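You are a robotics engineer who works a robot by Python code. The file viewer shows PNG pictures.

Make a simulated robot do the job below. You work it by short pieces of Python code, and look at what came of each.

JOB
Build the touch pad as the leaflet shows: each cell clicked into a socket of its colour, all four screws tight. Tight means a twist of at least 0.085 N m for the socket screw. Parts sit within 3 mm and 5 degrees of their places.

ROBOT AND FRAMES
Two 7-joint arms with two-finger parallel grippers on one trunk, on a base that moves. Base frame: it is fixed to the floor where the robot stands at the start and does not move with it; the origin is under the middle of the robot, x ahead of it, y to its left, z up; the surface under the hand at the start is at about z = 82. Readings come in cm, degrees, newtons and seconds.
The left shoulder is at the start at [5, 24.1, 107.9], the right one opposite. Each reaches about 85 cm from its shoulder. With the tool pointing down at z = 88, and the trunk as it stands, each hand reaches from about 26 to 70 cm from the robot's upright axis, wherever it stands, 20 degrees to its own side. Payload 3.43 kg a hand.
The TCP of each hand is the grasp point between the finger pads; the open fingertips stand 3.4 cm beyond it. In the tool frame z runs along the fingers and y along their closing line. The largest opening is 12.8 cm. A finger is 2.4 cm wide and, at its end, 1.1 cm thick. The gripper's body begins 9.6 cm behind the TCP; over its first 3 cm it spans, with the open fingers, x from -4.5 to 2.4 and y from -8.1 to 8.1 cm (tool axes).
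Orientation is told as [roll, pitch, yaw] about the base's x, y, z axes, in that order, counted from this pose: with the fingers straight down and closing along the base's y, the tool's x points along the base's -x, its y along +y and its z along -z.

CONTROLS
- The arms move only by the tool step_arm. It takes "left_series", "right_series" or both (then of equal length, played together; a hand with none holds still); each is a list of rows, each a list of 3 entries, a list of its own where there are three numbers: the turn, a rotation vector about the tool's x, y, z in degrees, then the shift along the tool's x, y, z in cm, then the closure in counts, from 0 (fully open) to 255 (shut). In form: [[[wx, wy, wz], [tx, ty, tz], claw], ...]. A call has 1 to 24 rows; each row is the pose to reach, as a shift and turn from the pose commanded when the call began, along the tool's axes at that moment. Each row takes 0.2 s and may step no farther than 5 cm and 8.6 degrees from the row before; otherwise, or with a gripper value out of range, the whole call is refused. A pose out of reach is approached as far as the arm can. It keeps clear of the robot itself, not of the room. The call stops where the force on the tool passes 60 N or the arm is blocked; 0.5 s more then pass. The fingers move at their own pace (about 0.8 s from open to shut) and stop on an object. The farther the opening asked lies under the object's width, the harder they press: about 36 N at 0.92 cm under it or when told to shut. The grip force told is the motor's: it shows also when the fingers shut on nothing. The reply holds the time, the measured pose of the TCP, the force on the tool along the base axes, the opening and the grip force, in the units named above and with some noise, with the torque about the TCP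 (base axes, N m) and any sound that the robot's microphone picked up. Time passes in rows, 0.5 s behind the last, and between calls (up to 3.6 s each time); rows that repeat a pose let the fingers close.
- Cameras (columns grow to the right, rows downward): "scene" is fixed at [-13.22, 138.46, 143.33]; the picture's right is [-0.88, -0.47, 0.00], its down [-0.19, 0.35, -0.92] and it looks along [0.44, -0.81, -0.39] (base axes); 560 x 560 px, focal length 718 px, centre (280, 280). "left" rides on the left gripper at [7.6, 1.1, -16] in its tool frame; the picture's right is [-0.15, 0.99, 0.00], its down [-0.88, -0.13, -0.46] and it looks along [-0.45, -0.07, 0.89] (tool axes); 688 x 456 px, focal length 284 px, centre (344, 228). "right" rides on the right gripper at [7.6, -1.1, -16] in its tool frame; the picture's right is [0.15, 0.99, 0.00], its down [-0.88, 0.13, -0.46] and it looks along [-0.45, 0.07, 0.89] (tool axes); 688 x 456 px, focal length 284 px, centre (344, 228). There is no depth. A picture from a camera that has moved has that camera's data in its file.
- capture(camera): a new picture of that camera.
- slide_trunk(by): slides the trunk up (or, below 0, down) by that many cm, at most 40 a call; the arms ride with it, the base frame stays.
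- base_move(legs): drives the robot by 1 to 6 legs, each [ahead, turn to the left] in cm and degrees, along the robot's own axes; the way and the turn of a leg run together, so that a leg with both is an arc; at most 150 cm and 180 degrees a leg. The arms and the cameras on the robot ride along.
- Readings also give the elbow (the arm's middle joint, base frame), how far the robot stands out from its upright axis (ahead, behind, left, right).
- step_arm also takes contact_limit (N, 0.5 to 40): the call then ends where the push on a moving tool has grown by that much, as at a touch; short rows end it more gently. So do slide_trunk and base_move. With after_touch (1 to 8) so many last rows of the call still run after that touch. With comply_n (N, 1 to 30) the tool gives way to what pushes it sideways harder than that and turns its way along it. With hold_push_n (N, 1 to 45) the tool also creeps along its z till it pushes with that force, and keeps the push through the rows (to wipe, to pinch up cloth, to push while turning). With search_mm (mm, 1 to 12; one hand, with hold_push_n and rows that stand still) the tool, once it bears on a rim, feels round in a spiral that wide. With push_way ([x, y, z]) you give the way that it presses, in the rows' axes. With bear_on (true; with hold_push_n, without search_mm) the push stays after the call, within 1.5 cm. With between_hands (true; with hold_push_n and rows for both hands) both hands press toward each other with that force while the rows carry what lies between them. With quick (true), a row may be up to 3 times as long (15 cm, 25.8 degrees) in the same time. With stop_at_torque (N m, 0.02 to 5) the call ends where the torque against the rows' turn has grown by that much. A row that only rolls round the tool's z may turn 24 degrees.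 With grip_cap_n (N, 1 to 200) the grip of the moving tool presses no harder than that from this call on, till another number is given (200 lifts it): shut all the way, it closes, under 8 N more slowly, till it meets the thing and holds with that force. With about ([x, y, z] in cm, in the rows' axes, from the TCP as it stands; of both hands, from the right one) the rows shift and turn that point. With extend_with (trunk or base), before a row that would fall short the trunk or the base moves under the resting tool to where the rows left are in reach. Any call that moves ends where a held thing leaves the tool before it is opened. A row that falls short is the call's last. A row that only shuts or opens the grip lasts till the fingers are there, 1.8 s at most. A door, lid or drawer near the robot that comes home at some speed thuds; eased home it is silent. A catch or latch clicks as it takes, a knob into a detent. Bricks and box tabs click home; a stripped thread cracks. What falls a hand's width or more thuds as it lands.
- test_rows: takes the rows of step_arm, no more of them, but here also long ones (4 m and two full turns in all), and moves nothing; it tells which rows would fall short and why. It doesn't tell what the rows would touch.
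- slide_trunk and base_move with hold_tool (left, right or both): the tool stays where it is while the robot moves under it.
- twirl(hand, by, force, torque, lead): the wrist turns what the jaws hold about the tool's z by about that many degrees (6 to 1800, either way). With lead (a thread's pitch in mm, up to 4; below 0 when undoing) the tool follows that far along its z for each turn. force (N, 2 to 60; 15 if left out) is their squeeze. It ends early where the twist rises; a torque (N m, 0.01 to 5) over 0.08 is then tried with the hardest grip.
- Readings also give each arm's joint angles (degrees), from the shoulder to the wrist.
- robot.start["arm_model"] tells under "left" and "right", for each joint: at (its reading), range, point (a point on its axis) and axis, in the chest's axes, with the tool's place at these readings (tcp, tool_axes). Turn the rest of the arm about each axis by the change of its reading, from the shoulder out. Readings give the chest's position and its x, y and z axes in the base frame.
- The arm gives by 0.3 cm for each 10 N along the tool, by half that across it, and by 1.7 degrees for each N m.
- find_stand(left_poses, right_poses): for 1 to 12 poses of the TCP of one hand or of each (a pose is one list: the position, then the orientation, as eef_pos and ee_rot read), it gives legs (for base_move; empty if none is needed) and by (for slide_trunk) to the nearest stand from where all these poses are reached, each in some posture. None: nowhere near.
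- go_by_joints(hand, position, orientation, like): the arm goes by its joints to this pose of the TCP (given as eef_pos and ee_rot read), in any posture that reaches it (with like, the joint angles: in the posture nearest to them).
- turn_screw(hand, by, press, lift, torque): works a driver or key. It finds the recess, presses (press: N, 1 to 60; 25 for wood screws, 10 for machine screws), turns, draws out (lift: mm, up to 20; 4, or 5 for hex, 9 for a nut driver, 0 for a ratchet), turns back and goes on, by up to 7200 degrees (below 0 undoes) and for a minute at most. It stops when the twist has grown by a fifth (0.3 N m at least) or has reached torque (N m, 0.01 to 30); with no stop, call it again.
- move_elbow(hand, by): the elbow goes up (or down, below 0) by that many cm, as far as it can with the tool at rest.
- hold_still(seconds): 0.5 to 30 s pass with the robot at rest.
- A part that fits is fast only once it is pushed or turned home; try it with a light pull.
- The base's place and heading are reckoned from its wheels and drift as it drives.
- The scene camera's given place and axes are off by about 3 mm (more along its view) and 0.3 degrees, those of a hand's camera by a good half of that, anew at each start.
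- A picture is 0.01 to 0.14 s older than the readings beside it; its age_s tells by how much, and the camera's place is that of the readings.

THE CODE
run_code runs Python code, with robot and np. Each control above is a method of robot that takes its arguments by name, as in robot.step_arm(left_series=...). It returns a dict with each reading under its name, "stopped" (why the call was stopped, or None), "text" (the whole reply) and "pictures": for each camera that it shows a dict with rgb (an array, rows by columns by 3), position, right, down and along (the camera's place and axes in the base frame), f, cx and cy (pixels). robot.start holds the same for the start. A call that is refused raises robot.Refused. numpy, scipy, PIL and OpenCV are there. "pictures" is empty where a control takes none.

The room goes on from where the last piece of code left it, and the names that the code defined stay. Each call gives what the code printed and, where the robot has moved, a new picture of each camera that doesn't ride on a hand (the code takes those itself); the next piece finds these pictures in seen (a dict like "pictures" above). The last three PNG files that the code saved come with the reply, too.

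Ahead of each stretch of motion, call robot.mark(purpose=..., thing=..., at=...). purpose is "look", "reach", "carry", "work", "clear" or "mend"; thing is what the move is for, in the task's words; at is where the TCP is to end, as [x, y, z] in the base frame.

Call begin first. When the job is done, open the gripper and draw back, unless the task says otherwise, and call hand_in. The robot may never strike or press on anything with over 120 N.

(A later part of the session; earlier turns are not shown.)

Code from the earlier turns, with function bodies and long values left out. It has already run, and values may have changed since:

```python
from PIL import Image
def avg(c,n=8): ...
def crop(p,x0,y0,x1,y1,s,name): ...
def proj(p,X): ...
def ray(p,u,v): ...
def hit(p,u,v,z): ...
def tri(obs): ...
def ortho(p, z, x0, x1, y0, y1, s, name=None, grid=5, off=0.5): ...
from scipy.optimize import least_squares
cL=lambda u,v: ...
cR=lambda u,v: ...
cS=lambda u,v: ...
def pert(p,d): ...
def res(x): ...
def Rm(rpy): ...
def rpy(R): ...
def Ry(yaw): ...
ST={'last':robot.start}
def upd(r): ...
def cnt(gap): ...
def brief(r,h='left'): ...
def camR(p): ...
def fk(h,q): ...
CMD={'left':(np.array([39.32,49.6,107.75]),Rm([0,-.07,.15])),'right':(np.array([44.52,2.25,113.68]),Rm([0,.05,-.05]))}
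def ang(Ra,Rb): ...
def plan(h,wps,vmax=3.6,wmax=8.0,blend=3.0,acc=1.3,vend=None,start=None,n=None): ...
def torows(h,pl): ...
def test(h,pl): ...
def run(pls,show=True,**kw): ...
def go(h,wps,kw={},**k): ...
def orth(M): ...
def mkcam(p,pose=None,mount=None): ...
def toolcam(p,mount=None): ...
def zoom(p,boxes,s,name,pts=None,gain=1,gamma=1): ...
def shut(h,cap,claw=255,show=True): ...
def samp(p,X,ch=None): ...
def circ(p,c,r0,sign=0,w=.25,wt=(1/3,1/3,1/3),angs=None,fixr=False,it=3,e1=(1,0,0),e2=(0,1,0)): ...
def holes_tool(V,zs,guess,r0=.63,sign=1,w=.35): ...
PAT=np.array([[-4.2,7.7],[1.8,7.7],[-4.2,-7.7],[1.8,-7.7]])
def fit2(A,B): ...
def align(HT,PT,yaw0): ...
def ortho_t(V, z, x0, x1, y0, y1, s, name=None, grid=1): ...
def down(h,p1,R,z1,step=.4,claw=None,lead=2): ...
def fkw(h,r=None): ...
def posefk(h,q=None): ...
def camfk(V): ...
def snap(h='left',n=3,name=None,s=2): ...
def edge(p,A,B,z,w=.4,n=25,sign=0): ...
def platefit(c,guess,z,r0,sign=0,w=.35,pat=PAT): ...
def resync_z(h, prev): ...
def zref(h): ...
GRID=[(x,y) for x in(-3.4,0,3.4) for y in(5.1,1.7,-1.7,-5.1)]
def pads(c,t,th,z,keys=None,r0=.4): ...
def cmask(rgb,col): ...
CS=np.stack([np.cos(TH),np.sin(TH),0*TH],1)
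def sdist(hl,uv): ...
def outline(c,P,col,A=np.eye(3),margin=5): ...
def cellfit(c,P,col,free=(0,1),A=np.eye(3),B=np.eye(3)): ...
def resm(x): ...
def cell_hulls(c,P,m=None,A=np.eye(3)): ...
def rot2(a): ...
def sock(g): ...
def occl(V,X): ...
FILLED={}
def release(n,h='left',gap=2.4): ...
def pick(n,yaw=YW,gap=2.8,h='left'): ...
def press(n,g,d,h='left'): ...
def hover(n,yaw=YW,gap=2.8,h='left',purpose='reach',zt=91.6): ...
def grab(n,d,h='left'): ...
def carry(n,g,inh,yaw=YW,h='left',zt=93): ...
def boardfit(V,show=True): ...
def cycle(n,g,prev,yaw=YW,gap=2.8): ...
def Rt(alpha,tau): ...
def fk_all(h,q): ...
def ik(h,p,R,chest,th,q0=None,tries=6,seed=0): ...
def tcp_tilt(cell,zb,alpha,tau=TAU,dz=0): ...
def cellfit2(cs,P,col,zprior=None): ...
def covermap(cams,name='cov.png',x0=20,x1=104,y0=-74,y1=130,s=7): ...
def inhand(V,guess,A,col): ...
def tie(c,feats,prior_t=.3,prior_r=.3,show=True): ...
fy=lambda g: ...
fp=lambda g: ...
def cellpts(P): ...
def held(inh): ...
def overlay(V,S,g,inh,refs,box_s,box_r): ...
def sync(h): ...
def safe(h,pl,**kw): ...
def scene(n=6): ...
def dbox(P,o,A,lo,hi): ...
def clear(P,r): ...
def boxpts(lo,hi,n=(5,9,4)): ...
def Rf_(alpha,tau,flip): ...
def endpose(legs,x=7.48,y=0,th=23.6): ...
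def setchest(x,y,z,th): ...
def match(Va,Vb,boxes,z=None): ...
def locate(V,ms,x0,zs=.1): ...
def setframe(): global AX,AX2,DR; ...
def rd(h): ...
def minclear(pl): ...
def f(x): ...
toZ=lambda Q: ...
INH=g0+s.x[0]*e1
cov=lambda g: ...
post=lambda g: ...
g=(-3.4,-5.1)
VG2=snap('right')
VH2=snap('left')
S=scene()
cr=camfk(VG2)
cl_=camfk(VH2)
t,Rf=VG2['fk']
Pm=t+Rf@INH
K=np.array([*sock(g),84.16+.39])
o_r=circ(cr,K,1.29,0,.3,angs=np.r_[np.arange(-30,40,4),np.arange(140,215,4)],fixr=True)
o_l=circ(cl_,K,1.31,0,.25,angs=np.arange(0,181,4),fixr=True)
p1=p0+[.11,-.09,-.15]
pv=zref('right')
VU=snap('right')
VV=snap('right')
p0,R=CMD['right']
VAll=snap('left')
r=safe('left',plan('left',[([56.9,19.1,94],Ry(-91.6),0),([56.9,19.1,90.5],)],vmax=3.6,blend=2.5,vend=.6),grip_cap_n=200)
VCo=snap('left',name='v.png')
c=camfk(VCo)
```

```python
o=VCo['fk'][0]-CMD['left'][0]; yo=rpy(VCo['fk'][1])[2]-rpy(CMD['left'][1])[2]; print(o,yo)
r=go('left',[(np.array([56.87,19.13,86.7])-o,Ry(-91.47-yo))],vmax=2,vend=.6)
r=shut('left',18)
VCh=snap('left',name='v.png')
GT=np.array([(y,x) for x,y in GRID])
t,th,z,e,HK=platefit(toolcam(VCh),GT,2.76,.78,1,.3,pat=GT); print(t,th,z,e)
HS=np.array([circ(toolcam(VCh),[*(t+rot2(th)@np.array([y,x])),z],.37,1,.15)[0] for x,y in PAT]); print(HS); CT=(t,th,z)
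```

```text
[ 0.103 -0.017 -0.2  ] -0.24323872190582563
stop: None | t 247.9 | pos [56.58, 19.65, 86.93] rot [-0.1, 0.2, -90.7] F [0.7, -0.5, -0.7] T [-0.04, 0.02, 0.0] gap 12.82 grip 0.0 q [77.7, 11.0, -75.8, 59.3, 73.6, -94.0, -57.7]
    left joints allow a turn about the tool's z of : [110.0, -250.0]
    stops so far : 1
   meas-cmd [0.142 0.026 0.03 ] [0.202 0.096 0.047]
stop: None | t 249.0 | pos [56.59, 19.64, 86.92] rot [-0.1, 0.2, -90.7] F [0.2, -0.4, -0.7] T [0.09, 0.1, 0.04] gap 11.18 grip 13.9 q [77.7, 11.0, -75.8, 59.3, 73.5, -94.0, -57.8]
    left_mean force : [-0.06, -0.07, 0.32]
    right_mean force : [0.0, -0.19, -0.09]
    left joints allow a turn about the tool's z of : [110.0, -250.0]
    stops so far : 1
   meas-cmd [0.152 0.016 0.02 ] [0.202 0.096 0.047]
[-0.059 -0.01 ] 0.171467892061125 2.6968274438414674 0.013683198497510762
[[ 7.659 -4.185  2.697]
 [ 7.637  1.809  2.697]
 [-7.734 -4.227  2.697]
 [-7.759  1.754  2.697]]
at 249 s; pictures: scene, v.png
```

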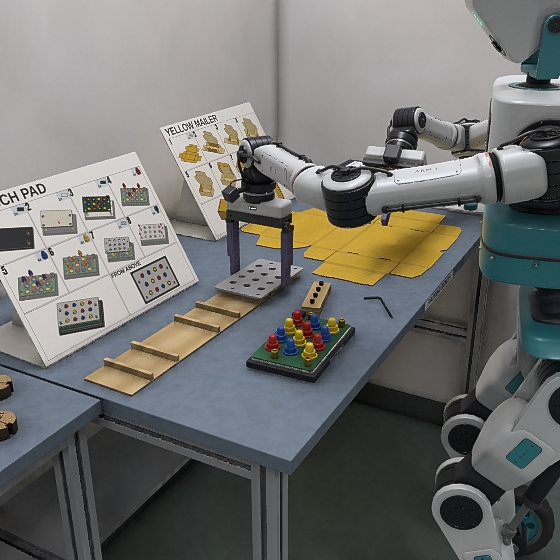

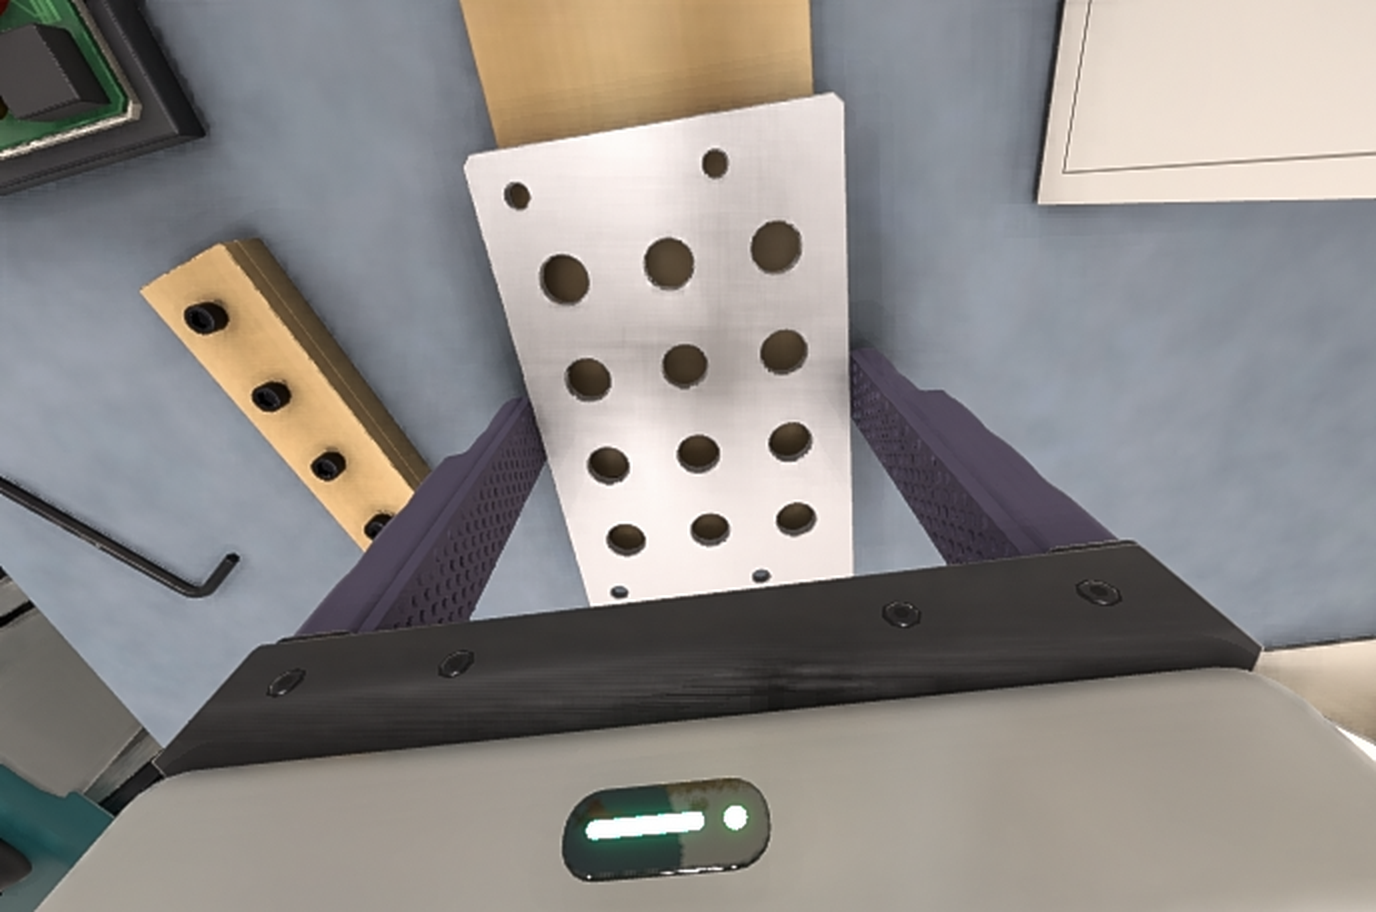

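```python
S=scene(); Image.fromarray(np.clip(S['rgb'],0,255).astype(np.uint8)).resize((1120,1120),Image.BICUBIC).save('s.png')
VL=snap('left',name='l.png'); VR=snap('right',name='r.png')
print(ST['last']['text'])
```

```text
clock: 249.0
left_eef_pos: [56.59, 19.64, 86.92]
left_ee_rot: [-0.1, 0.2, -90.7]
left_force: [0.2, -0.4, -0.7]
left_mean force: [-0.06, -0.07, 0.32]
left_ft_torque: [0.09, 0.1, 0.04]
left_finger_gap: 11.18
left_grip_force: 13.9
left_joint angles: [77.7, 11.0, -75.8, 59.3, 73.5, -94.0, -57.8]
left_elbow: [30.71, 34.39, 109.13]
right_eef_pos: [37.79, 1.36, 96.87]
right_ee_rot: [0.0, -50.1, 93.6]
right_force: [0.1, -0.7, -0.3]
right_mean force: [0.0, -0.19, -0.09]
right_ft_torque: [0.0, 0.01, 0.02]
right_finger_gap: 2.4
right_grip_force: 0.1
right_joint angles: [44.3, 56.2, -46.3, 135.2, 86.8, -59.8, -14.5]
right_elbow: [32.29, -44.59, 102.8]
left joints allow a turn about the tool's z of: [110.0, -250.0]
trunk travel left (down, up): [-32.0, 8.1]
robot x, y, heading: [2.65, -0.84, 13.0]
stands out: [64.7, 28.0, 35.2, 55.9]
chest position: [2.61, -1.11, 115.27]
chest axes: [[0.9735, 0.2286, 0.0], [-0.2286, 0.9735, 0.0], [0.0, 0.0, 1.0]]
stops so far: 1
at 249 s; pictures: s.png, l.png, r.png
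```

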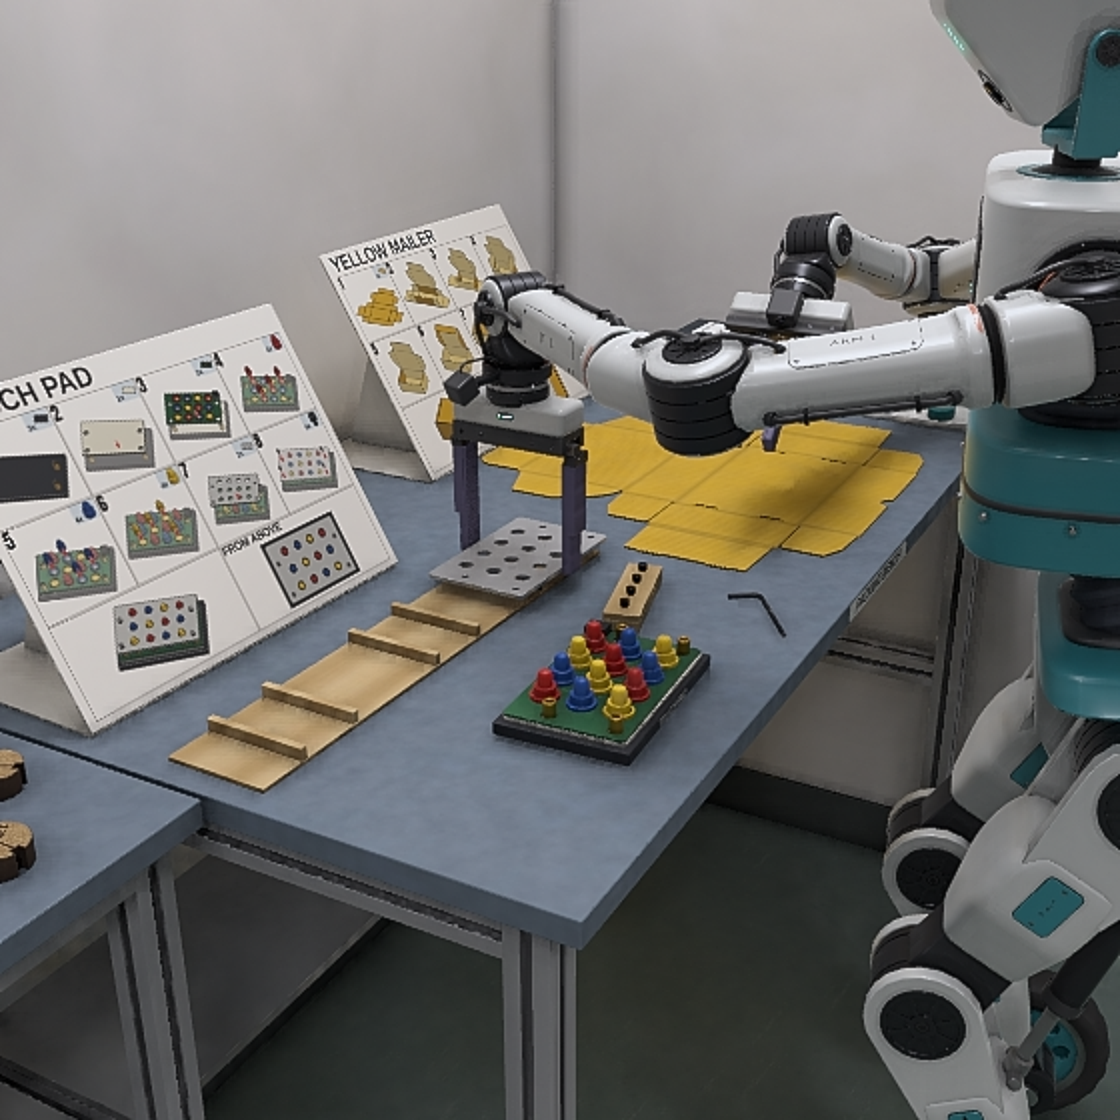

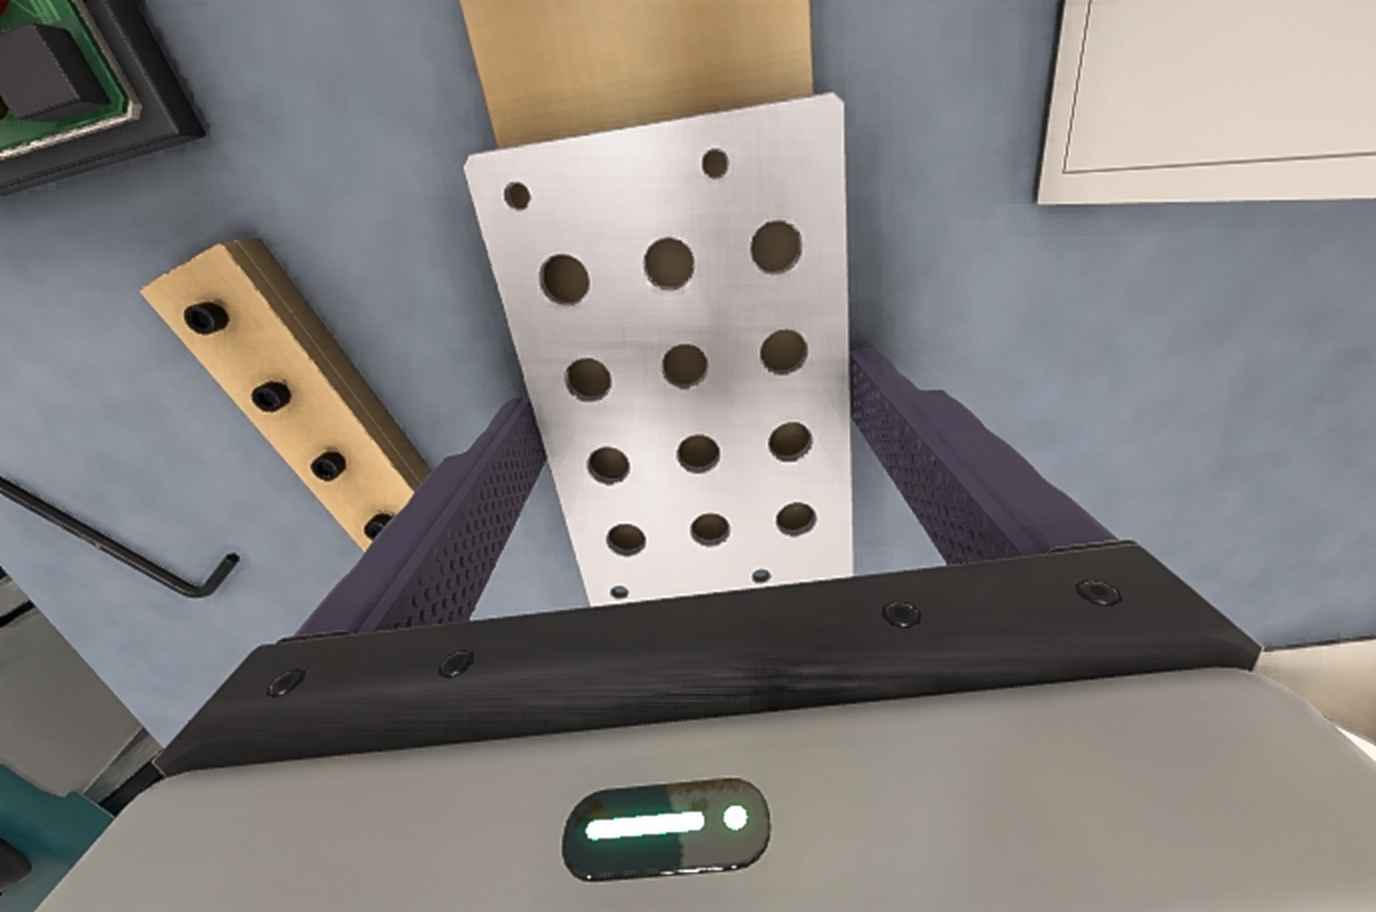

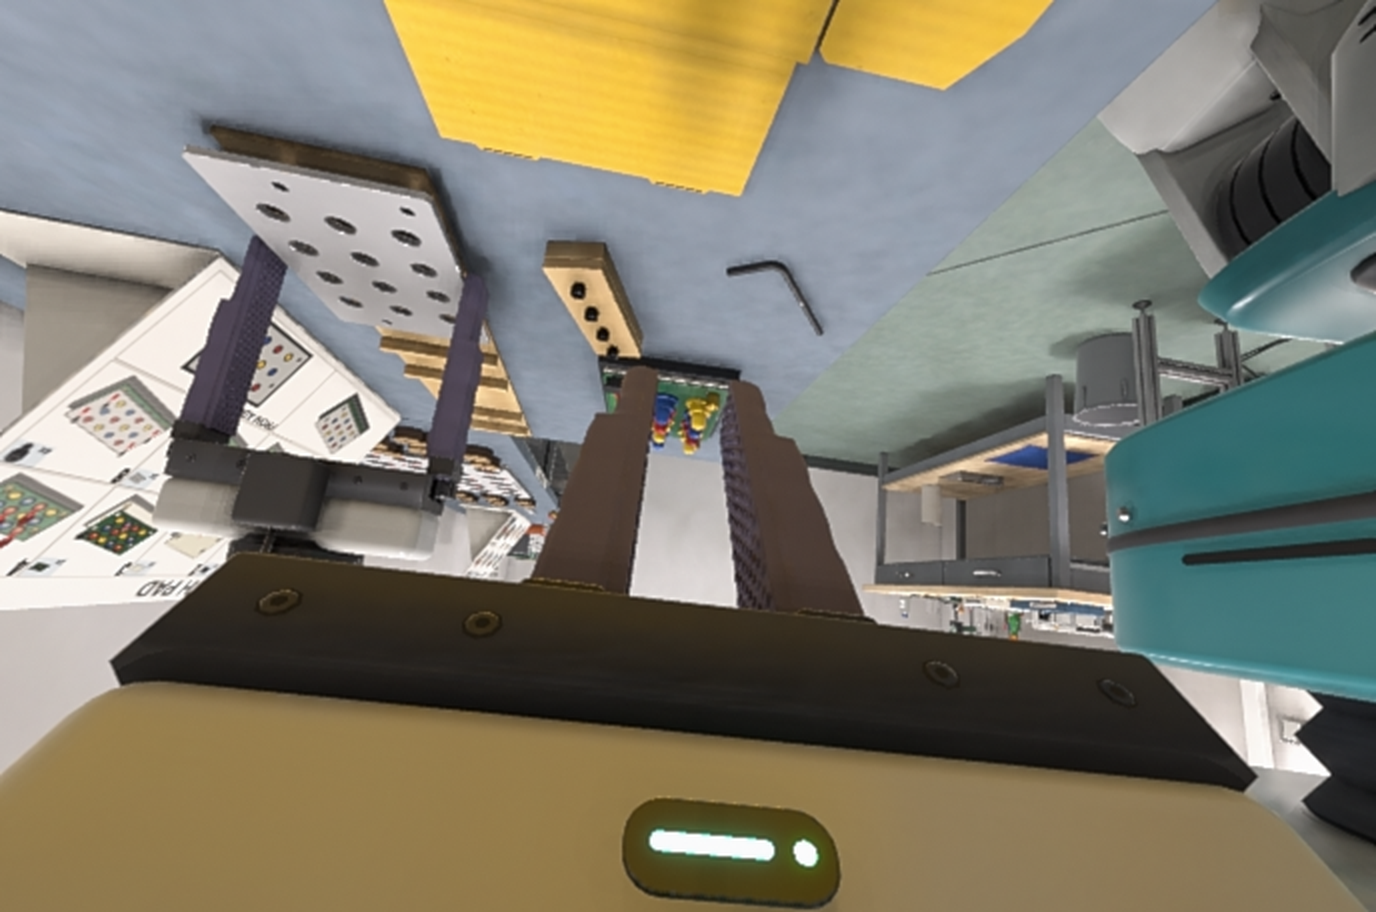

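```python
PW=np.array([post(g) for g in PAT])
def covpose(HS_,PW_):
    f=lambda x:((Ry(x[2])@HS_.T).T[:,:2]+x[:2]-PW_[:,:2]).ravel()
    s=least_squares(f,[36.3,39.6,-87]); return s.x,np.abs(s.fun).max()
x,res=covpose(HS,PW); print(x,res)
p0,R0=CMD['left']
pt=np.array([x[0],x[1],90.9])
pl=plan('left',[((p0[0],p0[1],92.6),R0,255),((pt[0],pt[1],93.2),Ry(x[2]),255),(pt,Ry(x[2]),255)],vmax=2.8,blend=2.5,acc=.8,vend=.5)
print(len(pl)); print(test('left',pl))
robot.mark(purpose='carry',thing='cover',at=[float(pt[0]),float(pt[1]),88.5])
r=safe('left',pl)
VH=snap('left',name='l.png'); VR=snap('right',name='r.png'); print(VH['fk'][0],rpy(VH['fk'][1]))
```

```text
[ 36.339  39.634 -86.713] 0.009608894945976942
17
every row is in reach
stop: None | t 252.8 | pos [35.89, 40.07, 90.88] rot [-0.3, -0.1, -86.4] F [0.1, 0.4, -1.9] T [-0.02, -0.03, 0.02] gap 11.18 grip 18.1 q [70.8, 65.3, -67.4, 111.0, 84.5, -97.8, -55.8]
    left joints allow a turn about the tool's z of : [110.0, -220.0]
    stops so far : 1
   meas-cmd [ 0.051  0.131 -0.02 ] [-0.117  0.294 -0.166]
[36.344 39.711 90.926] [ -0.317   0.068 -86.84 ]
at 253 s; pictures: scene, l.png, r.png
```

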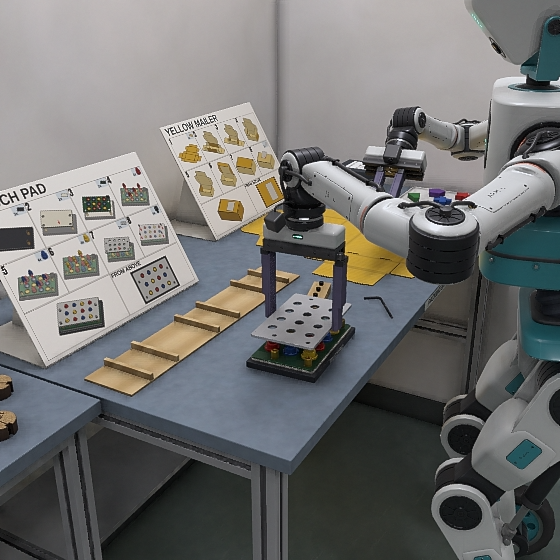

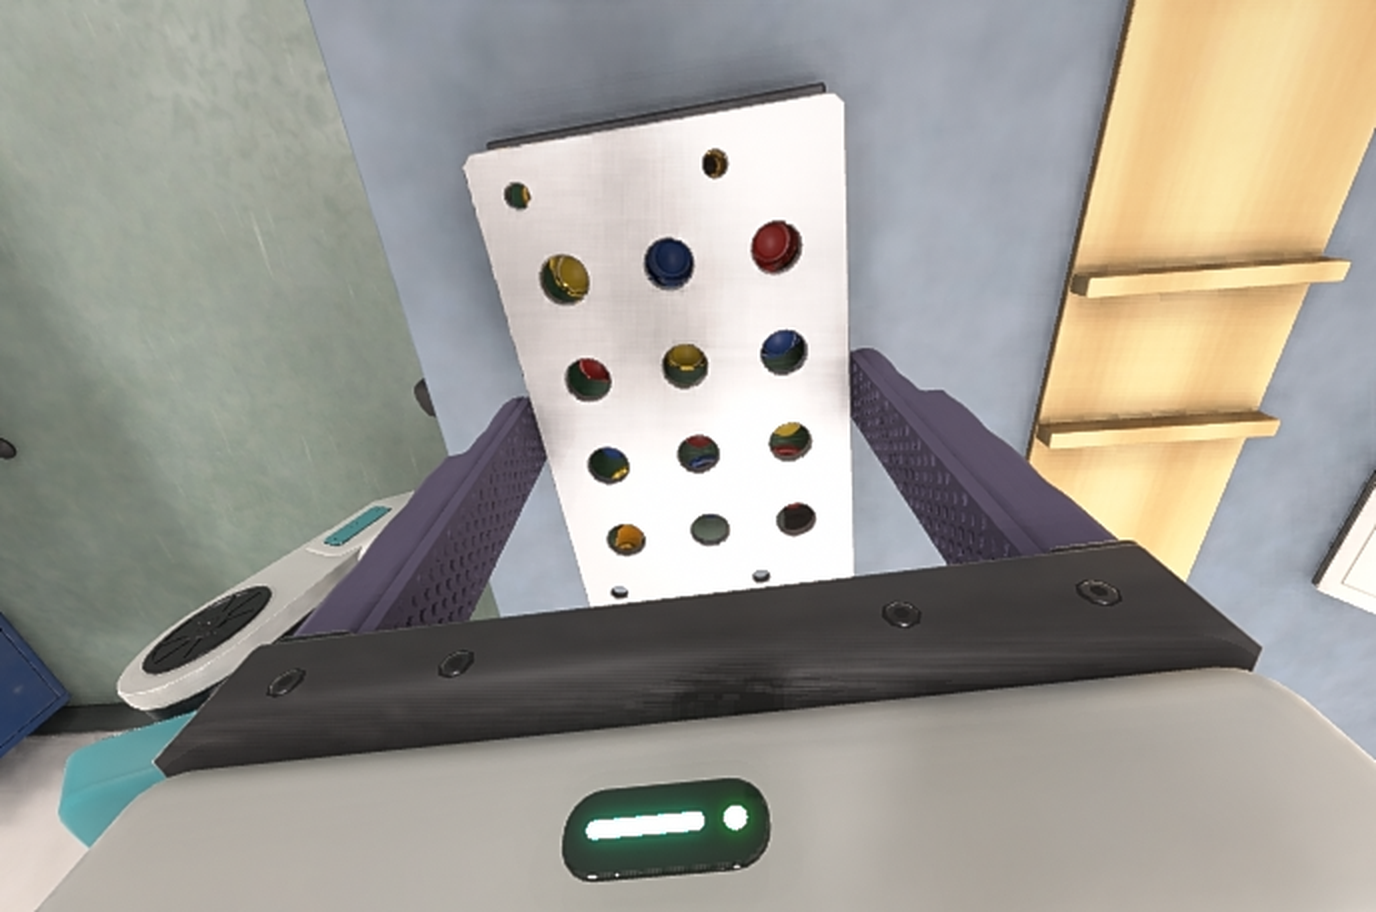

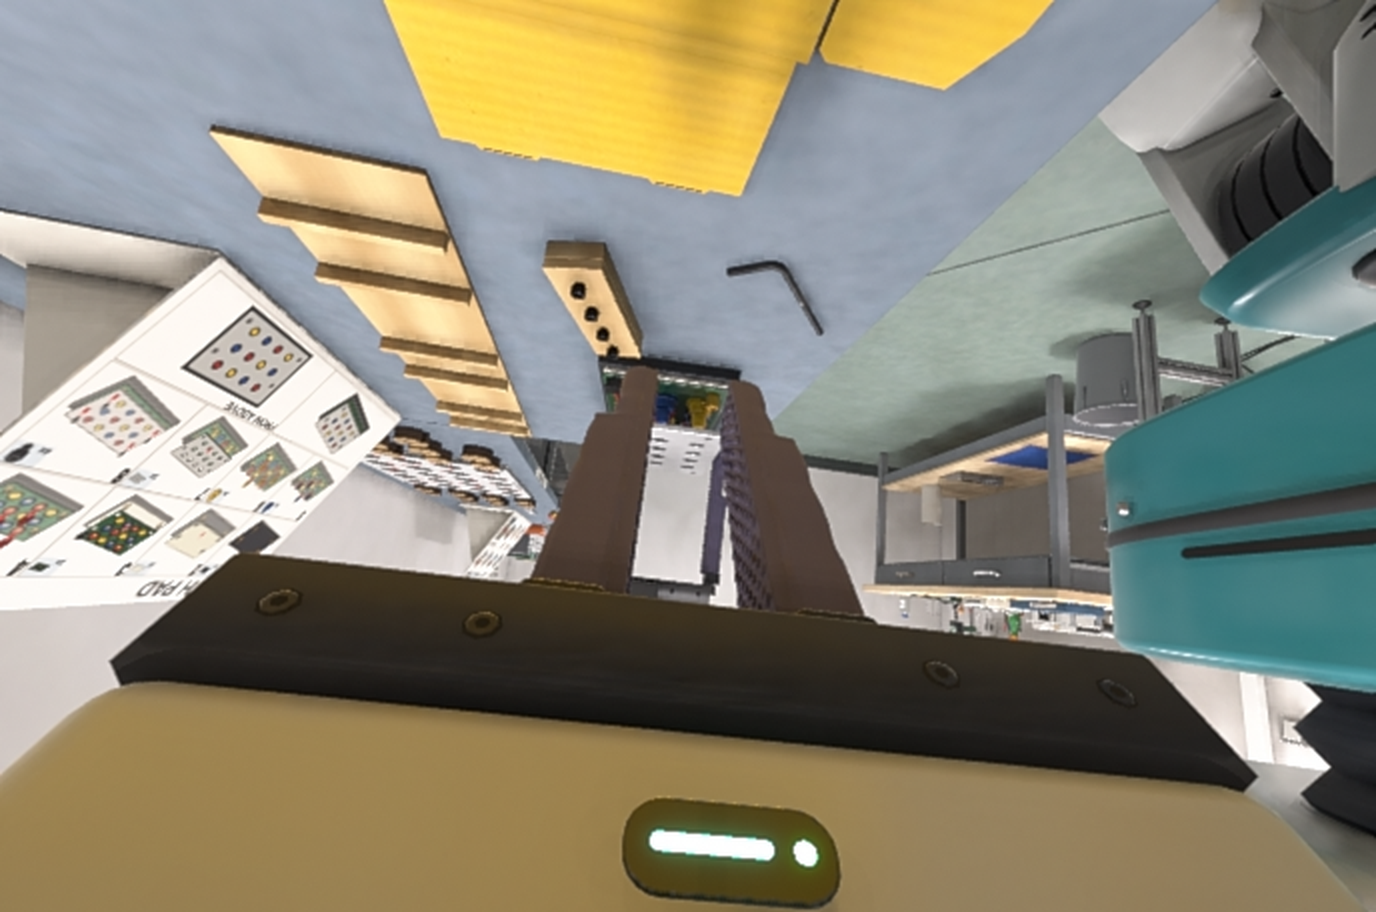

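```python
c=camfk(VH)
th=np.radians(np.arange(0,360,20))
pts=[]
for g in PAT[:2]:
    P=post(g)
    for rr in(.36,.55): pts+=list(proj(c,P+rr*np.stack([np.cos(th),np.sin(th),0*th],1)))
print(GRID if 'GRID' in globals() else None)
for g in GRID:
    P=sock(g).copy(); P[2]=86.6
    pts+=list(proj(c,P+.6*np.stack([np.cos(th),np.sin(th),0*th],1)))
zoom(VH,[(235,55,415,205)],7,'a.png',pts=np.array(pts),gamma=.6)
zoom(VH,[(235,55,415,205)],7,'b.png',gamma=.6)
zoom(VH,[(280,200,425,305)],8,'c.png',pts=np.array(pts+list(proj(c,post(PAT[2])+.36*np.stack([np.cos(th),np.sin(th),0*th],1)))),gamma=.6)
```

```text
[(-3.4, 5.1), (-3.4, 1.7), (-3.4, -1.7), (-3.4, -5.1), (0, 5.1), (0, 1.7), (0, -1.7), (0, -5.1), (3.4, 5.1), (3.4, 1.7), (3.4, -1.7), (3.4, -5.1)]
Traceback (most recent call last):
  File "code96", line 9, in <module>
    P=sock(g).copy(); P[2]=86.6
                      ~^^^
IndexError: index 2 is out of bounds for axis 0 with size 2
at 253 s; pictures: none, as the robot has not moved
```

```python
ring=np.stack([np.cos(th),np.sin(th),0*th],1)
pts=[]
for g in PAT:
    P=post(g)
    for rr in(.36,.55): pts+=list(proj(c,P+rr*ring))
for g in GRID:
    P=np.array([*sock(g),86.55])
    pts+=list(proj(c,P+.62*ring))
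zoom(VH,[(235,55,415,205)],7,'a.png',pts=np.array(pts),gamma=.6)
zoom(VH,[(235,55,415,205)],7,'b.png',gamma=.6)
zoom(VH,[(280,200,425,305)],8,'c.png',pts=np.array(pts),gamma=.6)
```

```text
at 253 s; pictures: a.png, b.png, c.png
```

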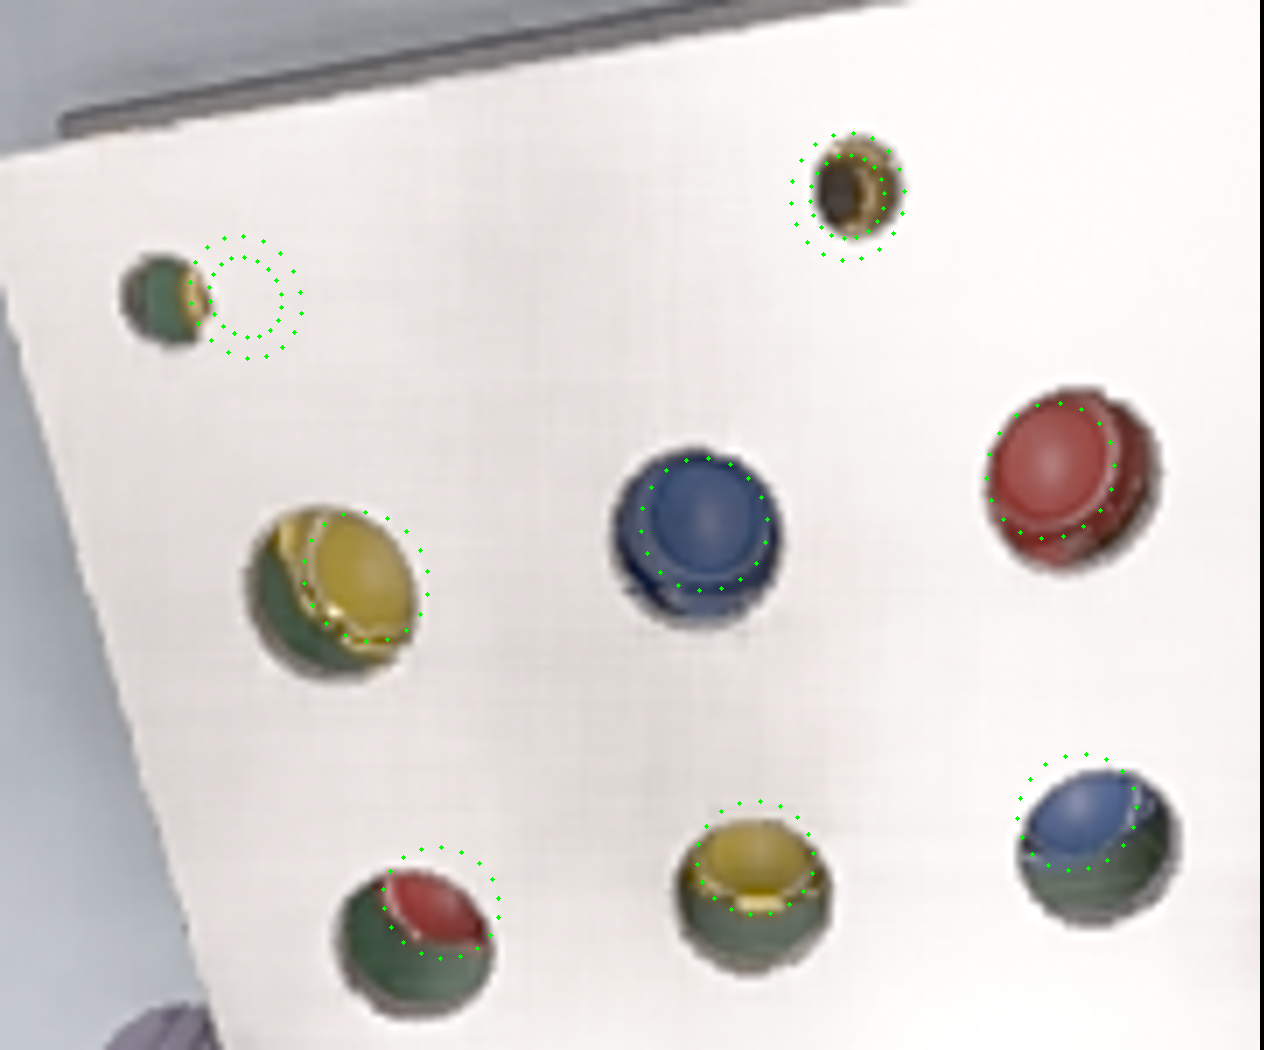

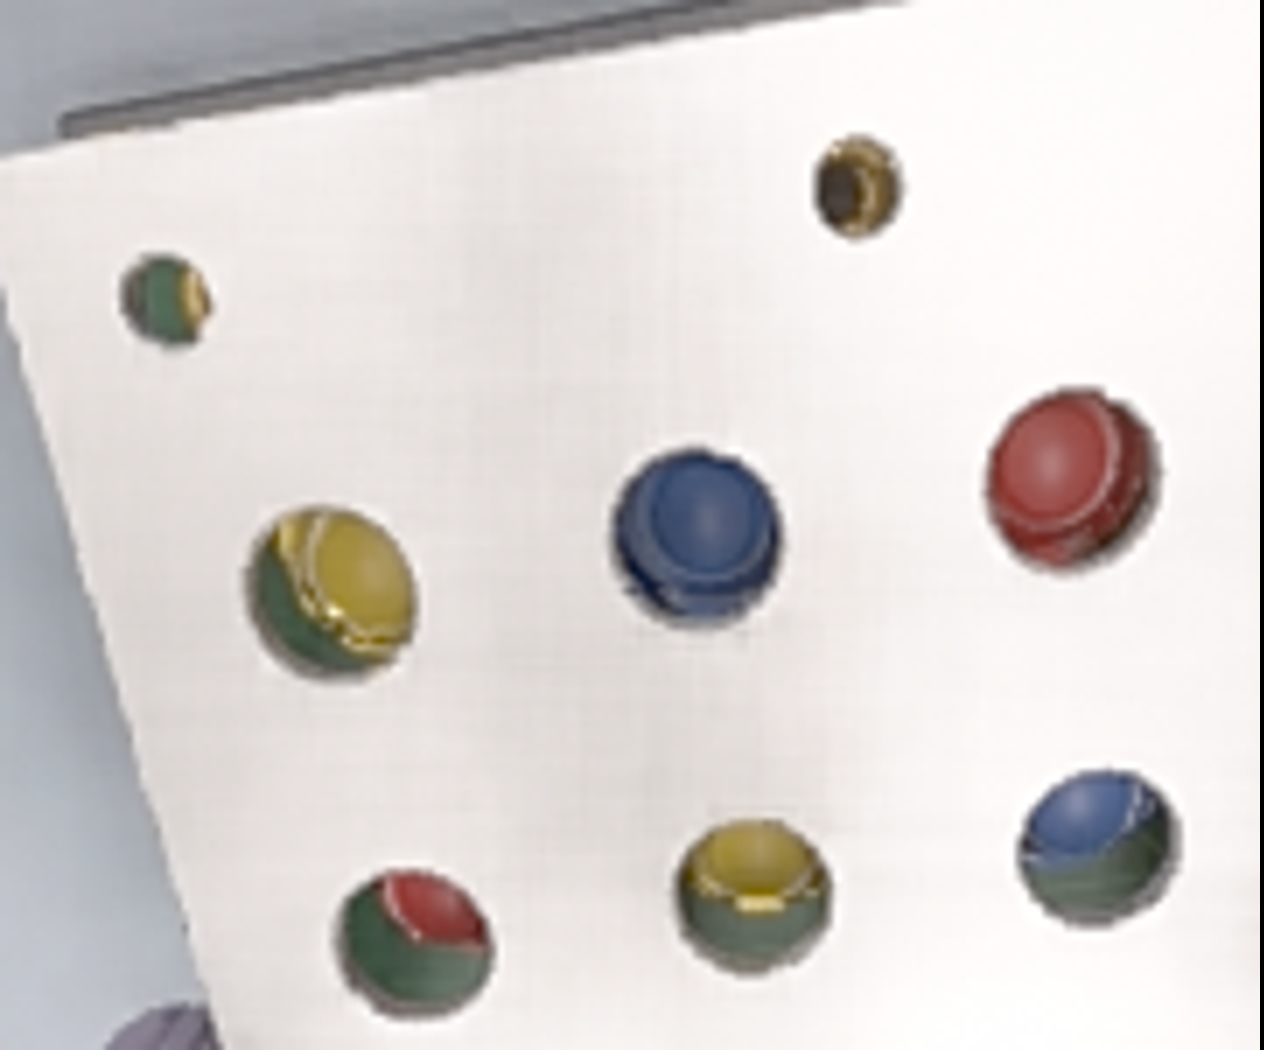

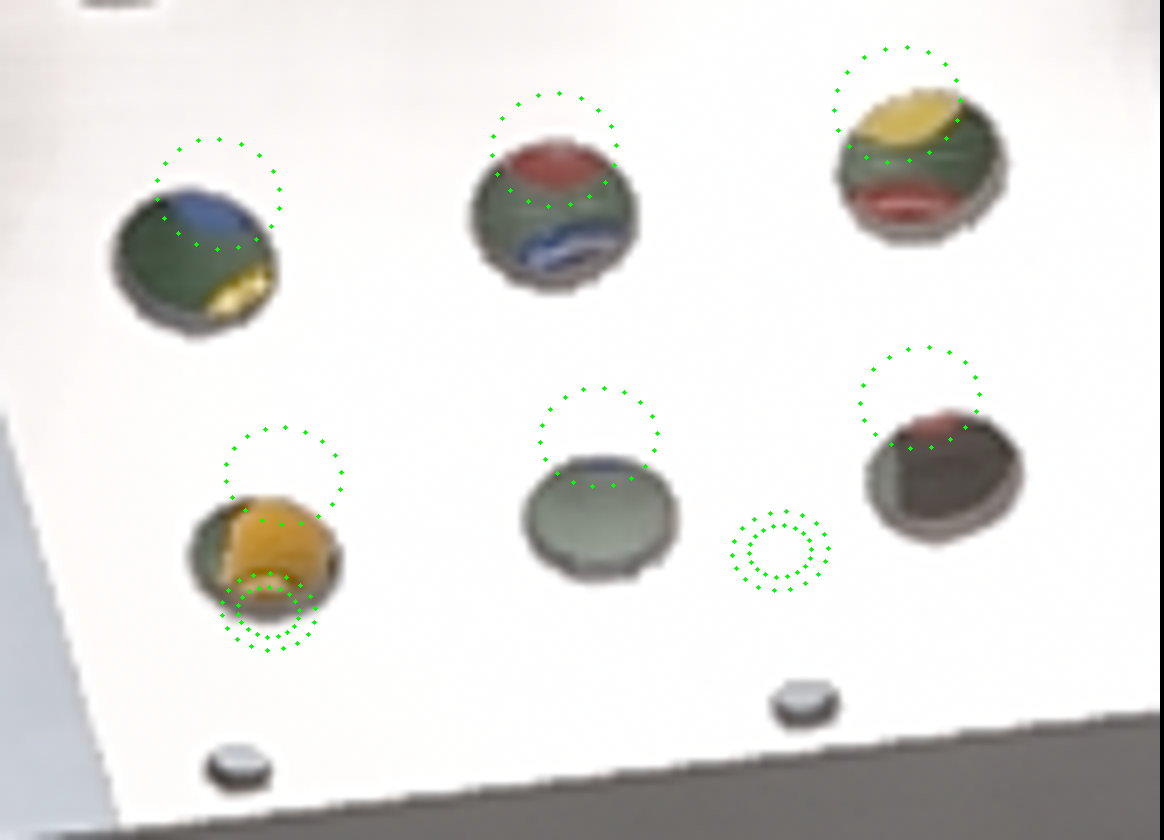

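```python
p0,R0=CMD['left']
p1=p0+np.array([-.02,0,-.6])
pv=zref('left')
pl=down('left',p1,R0,88.75,step=.3,lead=2)
r=run({'left':pl},contact_limit=3)
if r['stopped']: resync_z('left',pv)
VH2=snap('left',name='l.png'); print(VH2['fk'][0],rpy(VH2['fk'][1]))
c=camfk(VH2)
pts=[]
for g in PAT:
    P=post(g)
    for rr in(.25,): pts+=list(proj(c,P+rr*ring))
zoom(VH2,[(245,85,272,112),(344,68,371,95),(297,283,324,310),(367,275,394,302)],12,'a.png',pts=np.array(pts),gamma=.6)
zoom(VH2,[(235,55,415,205)],7,'b.png',gamma=.6)
```

```text
stop: None | t 254.7 | pos [35.86, 39.82, 88.83] rot [-0.3, -0.1, -86.4] F [0.2, 1.9, -1.9] T [-0.01, -0.01, 0.02] gap 11.18 grip 17.2 q [68.3, 65.4, -68.4, 111.2, 82.4, -95.0, -55.7]
    left joints allow a turn about the tool's z of : [110.0, -230.0]
    stops so far : 1
   meas-cmd [ 0.039 -0.119  0.08 ] [-0.117  0.294 -0.166]
[36.261 39.586 88.805] [ -0.229   0.079 -86.761]
at 255 s; pictures: scene, l.png, a.png, b.png
```

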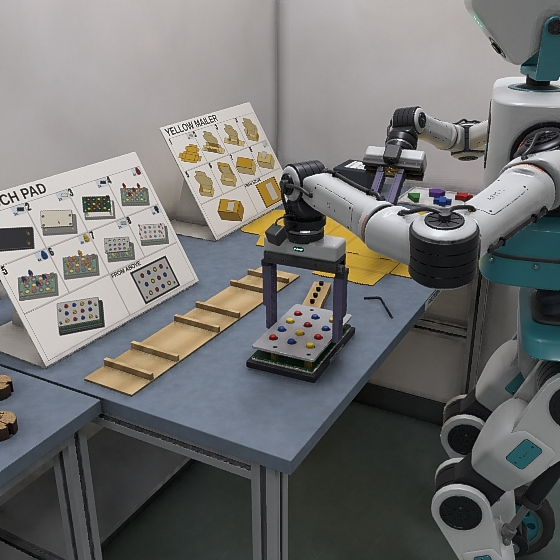

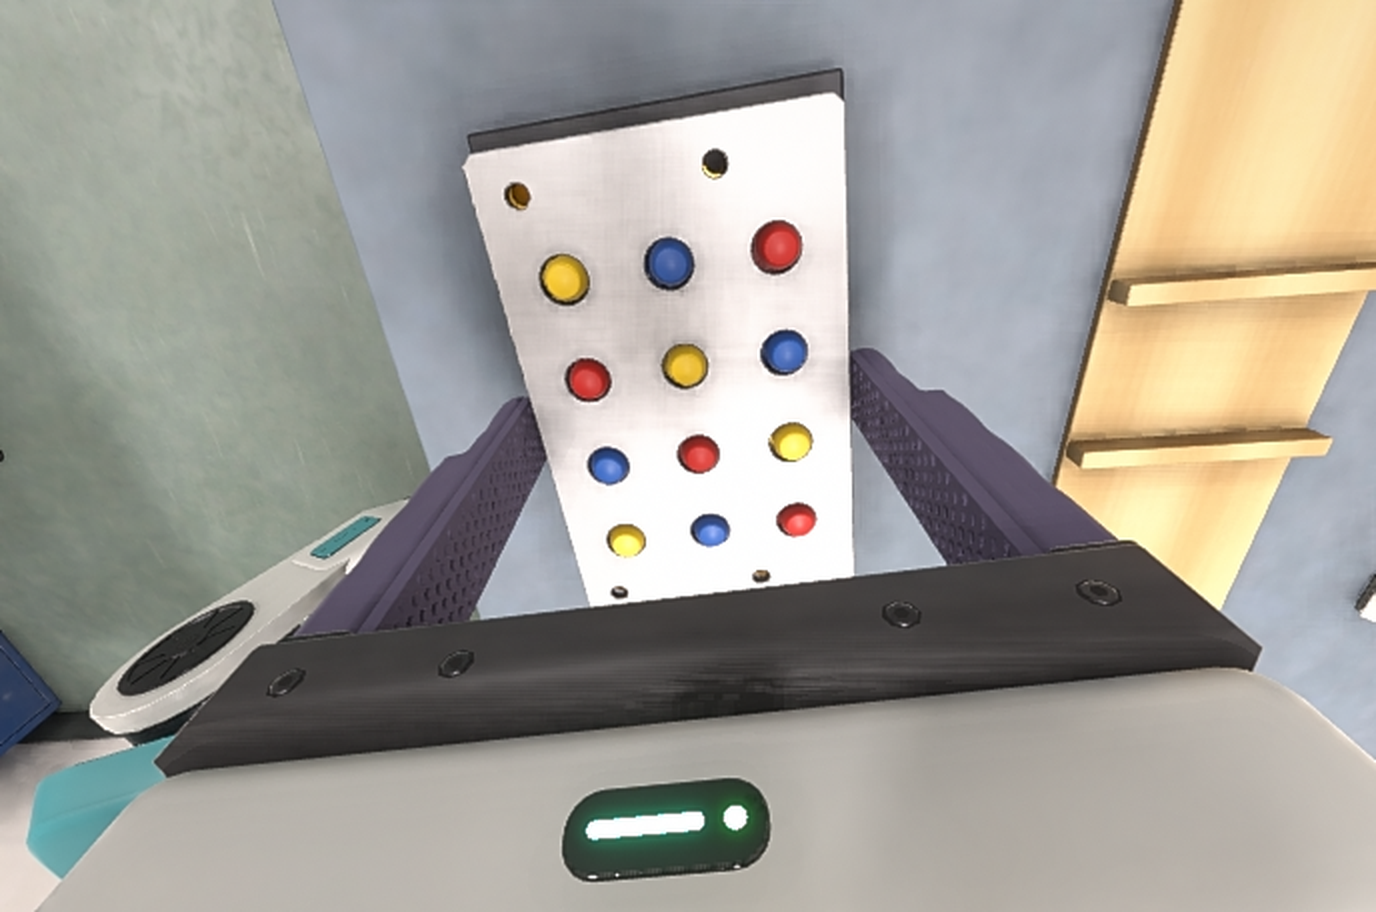

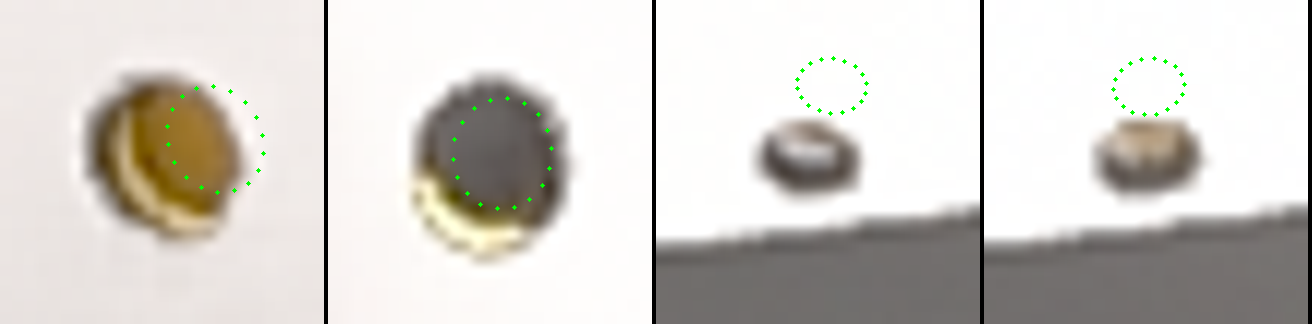

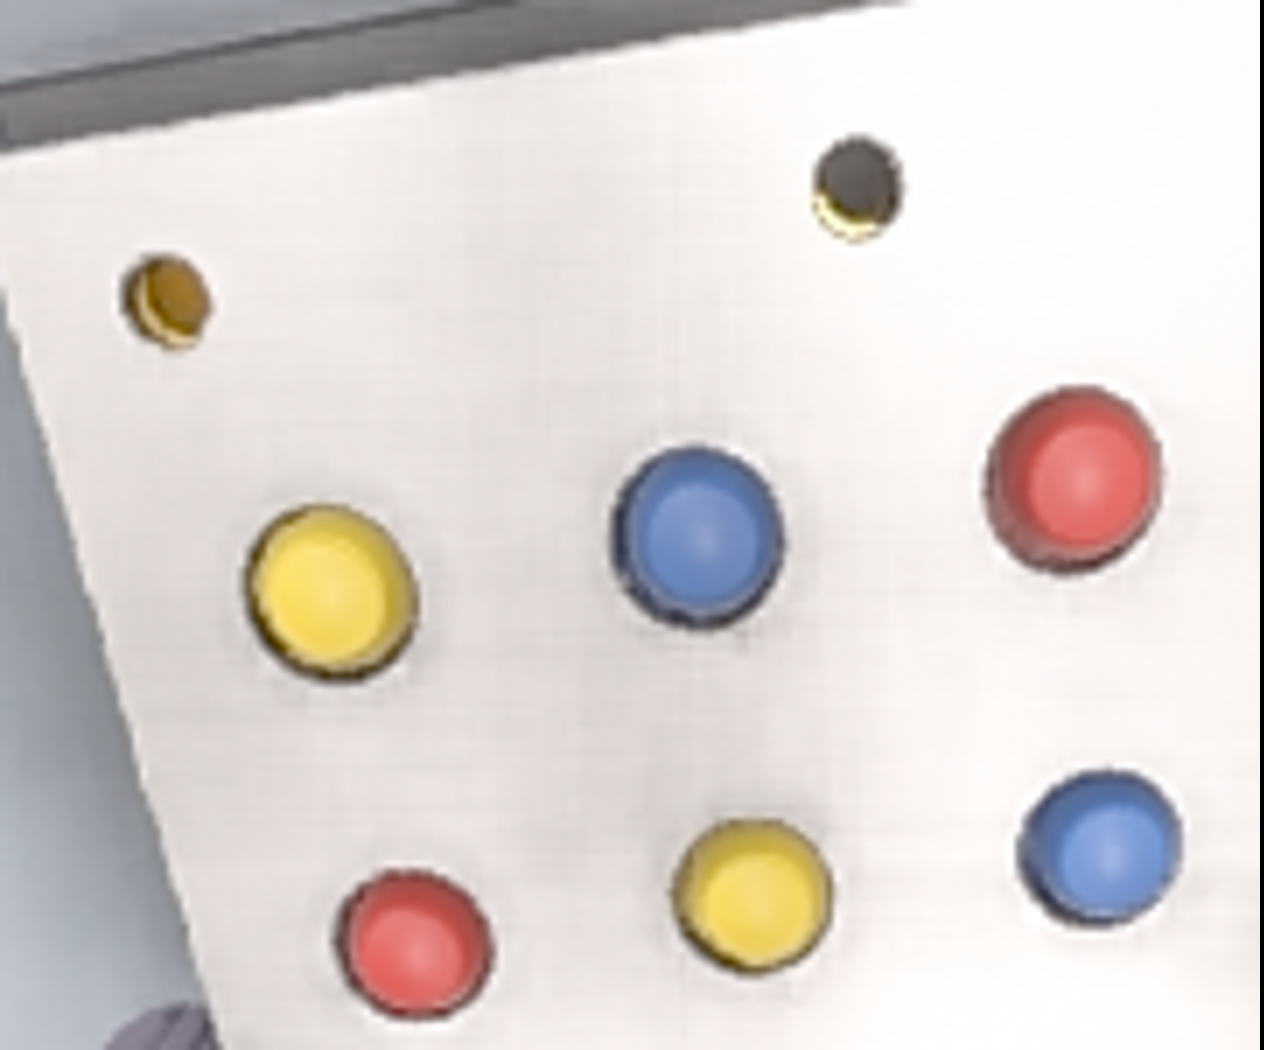

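```python
p0,R0=CMD['left']
p1=p0+np.array([.05,.10,-.1])
pv=zref('left')
pl=down('left',p1,R0,88.0,step=.12,lead=1)
r=run({'left':pl},contact_limit=3)
if r['stopped']: resync_z('left',pv)
VH3=snap('left',name='l.png'); print(VH3['fk'][0],rpy(VH3['fk'][1]),CMD['left'][0])
c=camfk(VH3)
pts=[]
for g in PAT:
    P=post(g)
    for rr in(.25,): pts+=list(proj(c,P+rr*ring))
zoom(VH3,[(245,85,272,112),(344,68,371,95),(297,283,324,310),(367,275,394,302)],12,'a.png',pts=np.array(pts),gamma=.6)
zoom(VH3,[(235,55,415,205)],7,'b.png',gamma=.6)
```

```text
stop: stopped in row 4 (left hand): the force on the tool changed by as much as was asked; the commanded pose now lies on the row's line, as far along as the tool got | t 256.1 | pos [35.99, 39.99, 88.6] rot [-0.3, -0.1, -86.4] F [-1.4, 0.7, -1.7] T [0.0, 0.0, -0.02] gap 11.18 grip 18.1 q [68.2, 65.1, -68.4, 110.5, 82.3, -95.0, -56.2]
    left joints allow a turn about the tool's z of : [110.0, -230.0]
    stops so far : 1
    stopped in row 4 (left hand) : the force on the tool changed by as much as was asked; the commanded pose now lies on the row's line, as far along as the tool got
   meas-cmd [ 0.121 -0.05   0.6  ] [-0.117  0.294 -0.166]
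[36.45  39.717 88.674] [ -0.364   0.038 -86.84 ] [36.369 39.734 88.619]
at 256 s; pictures: scene, l.png, a.png, b.png
```

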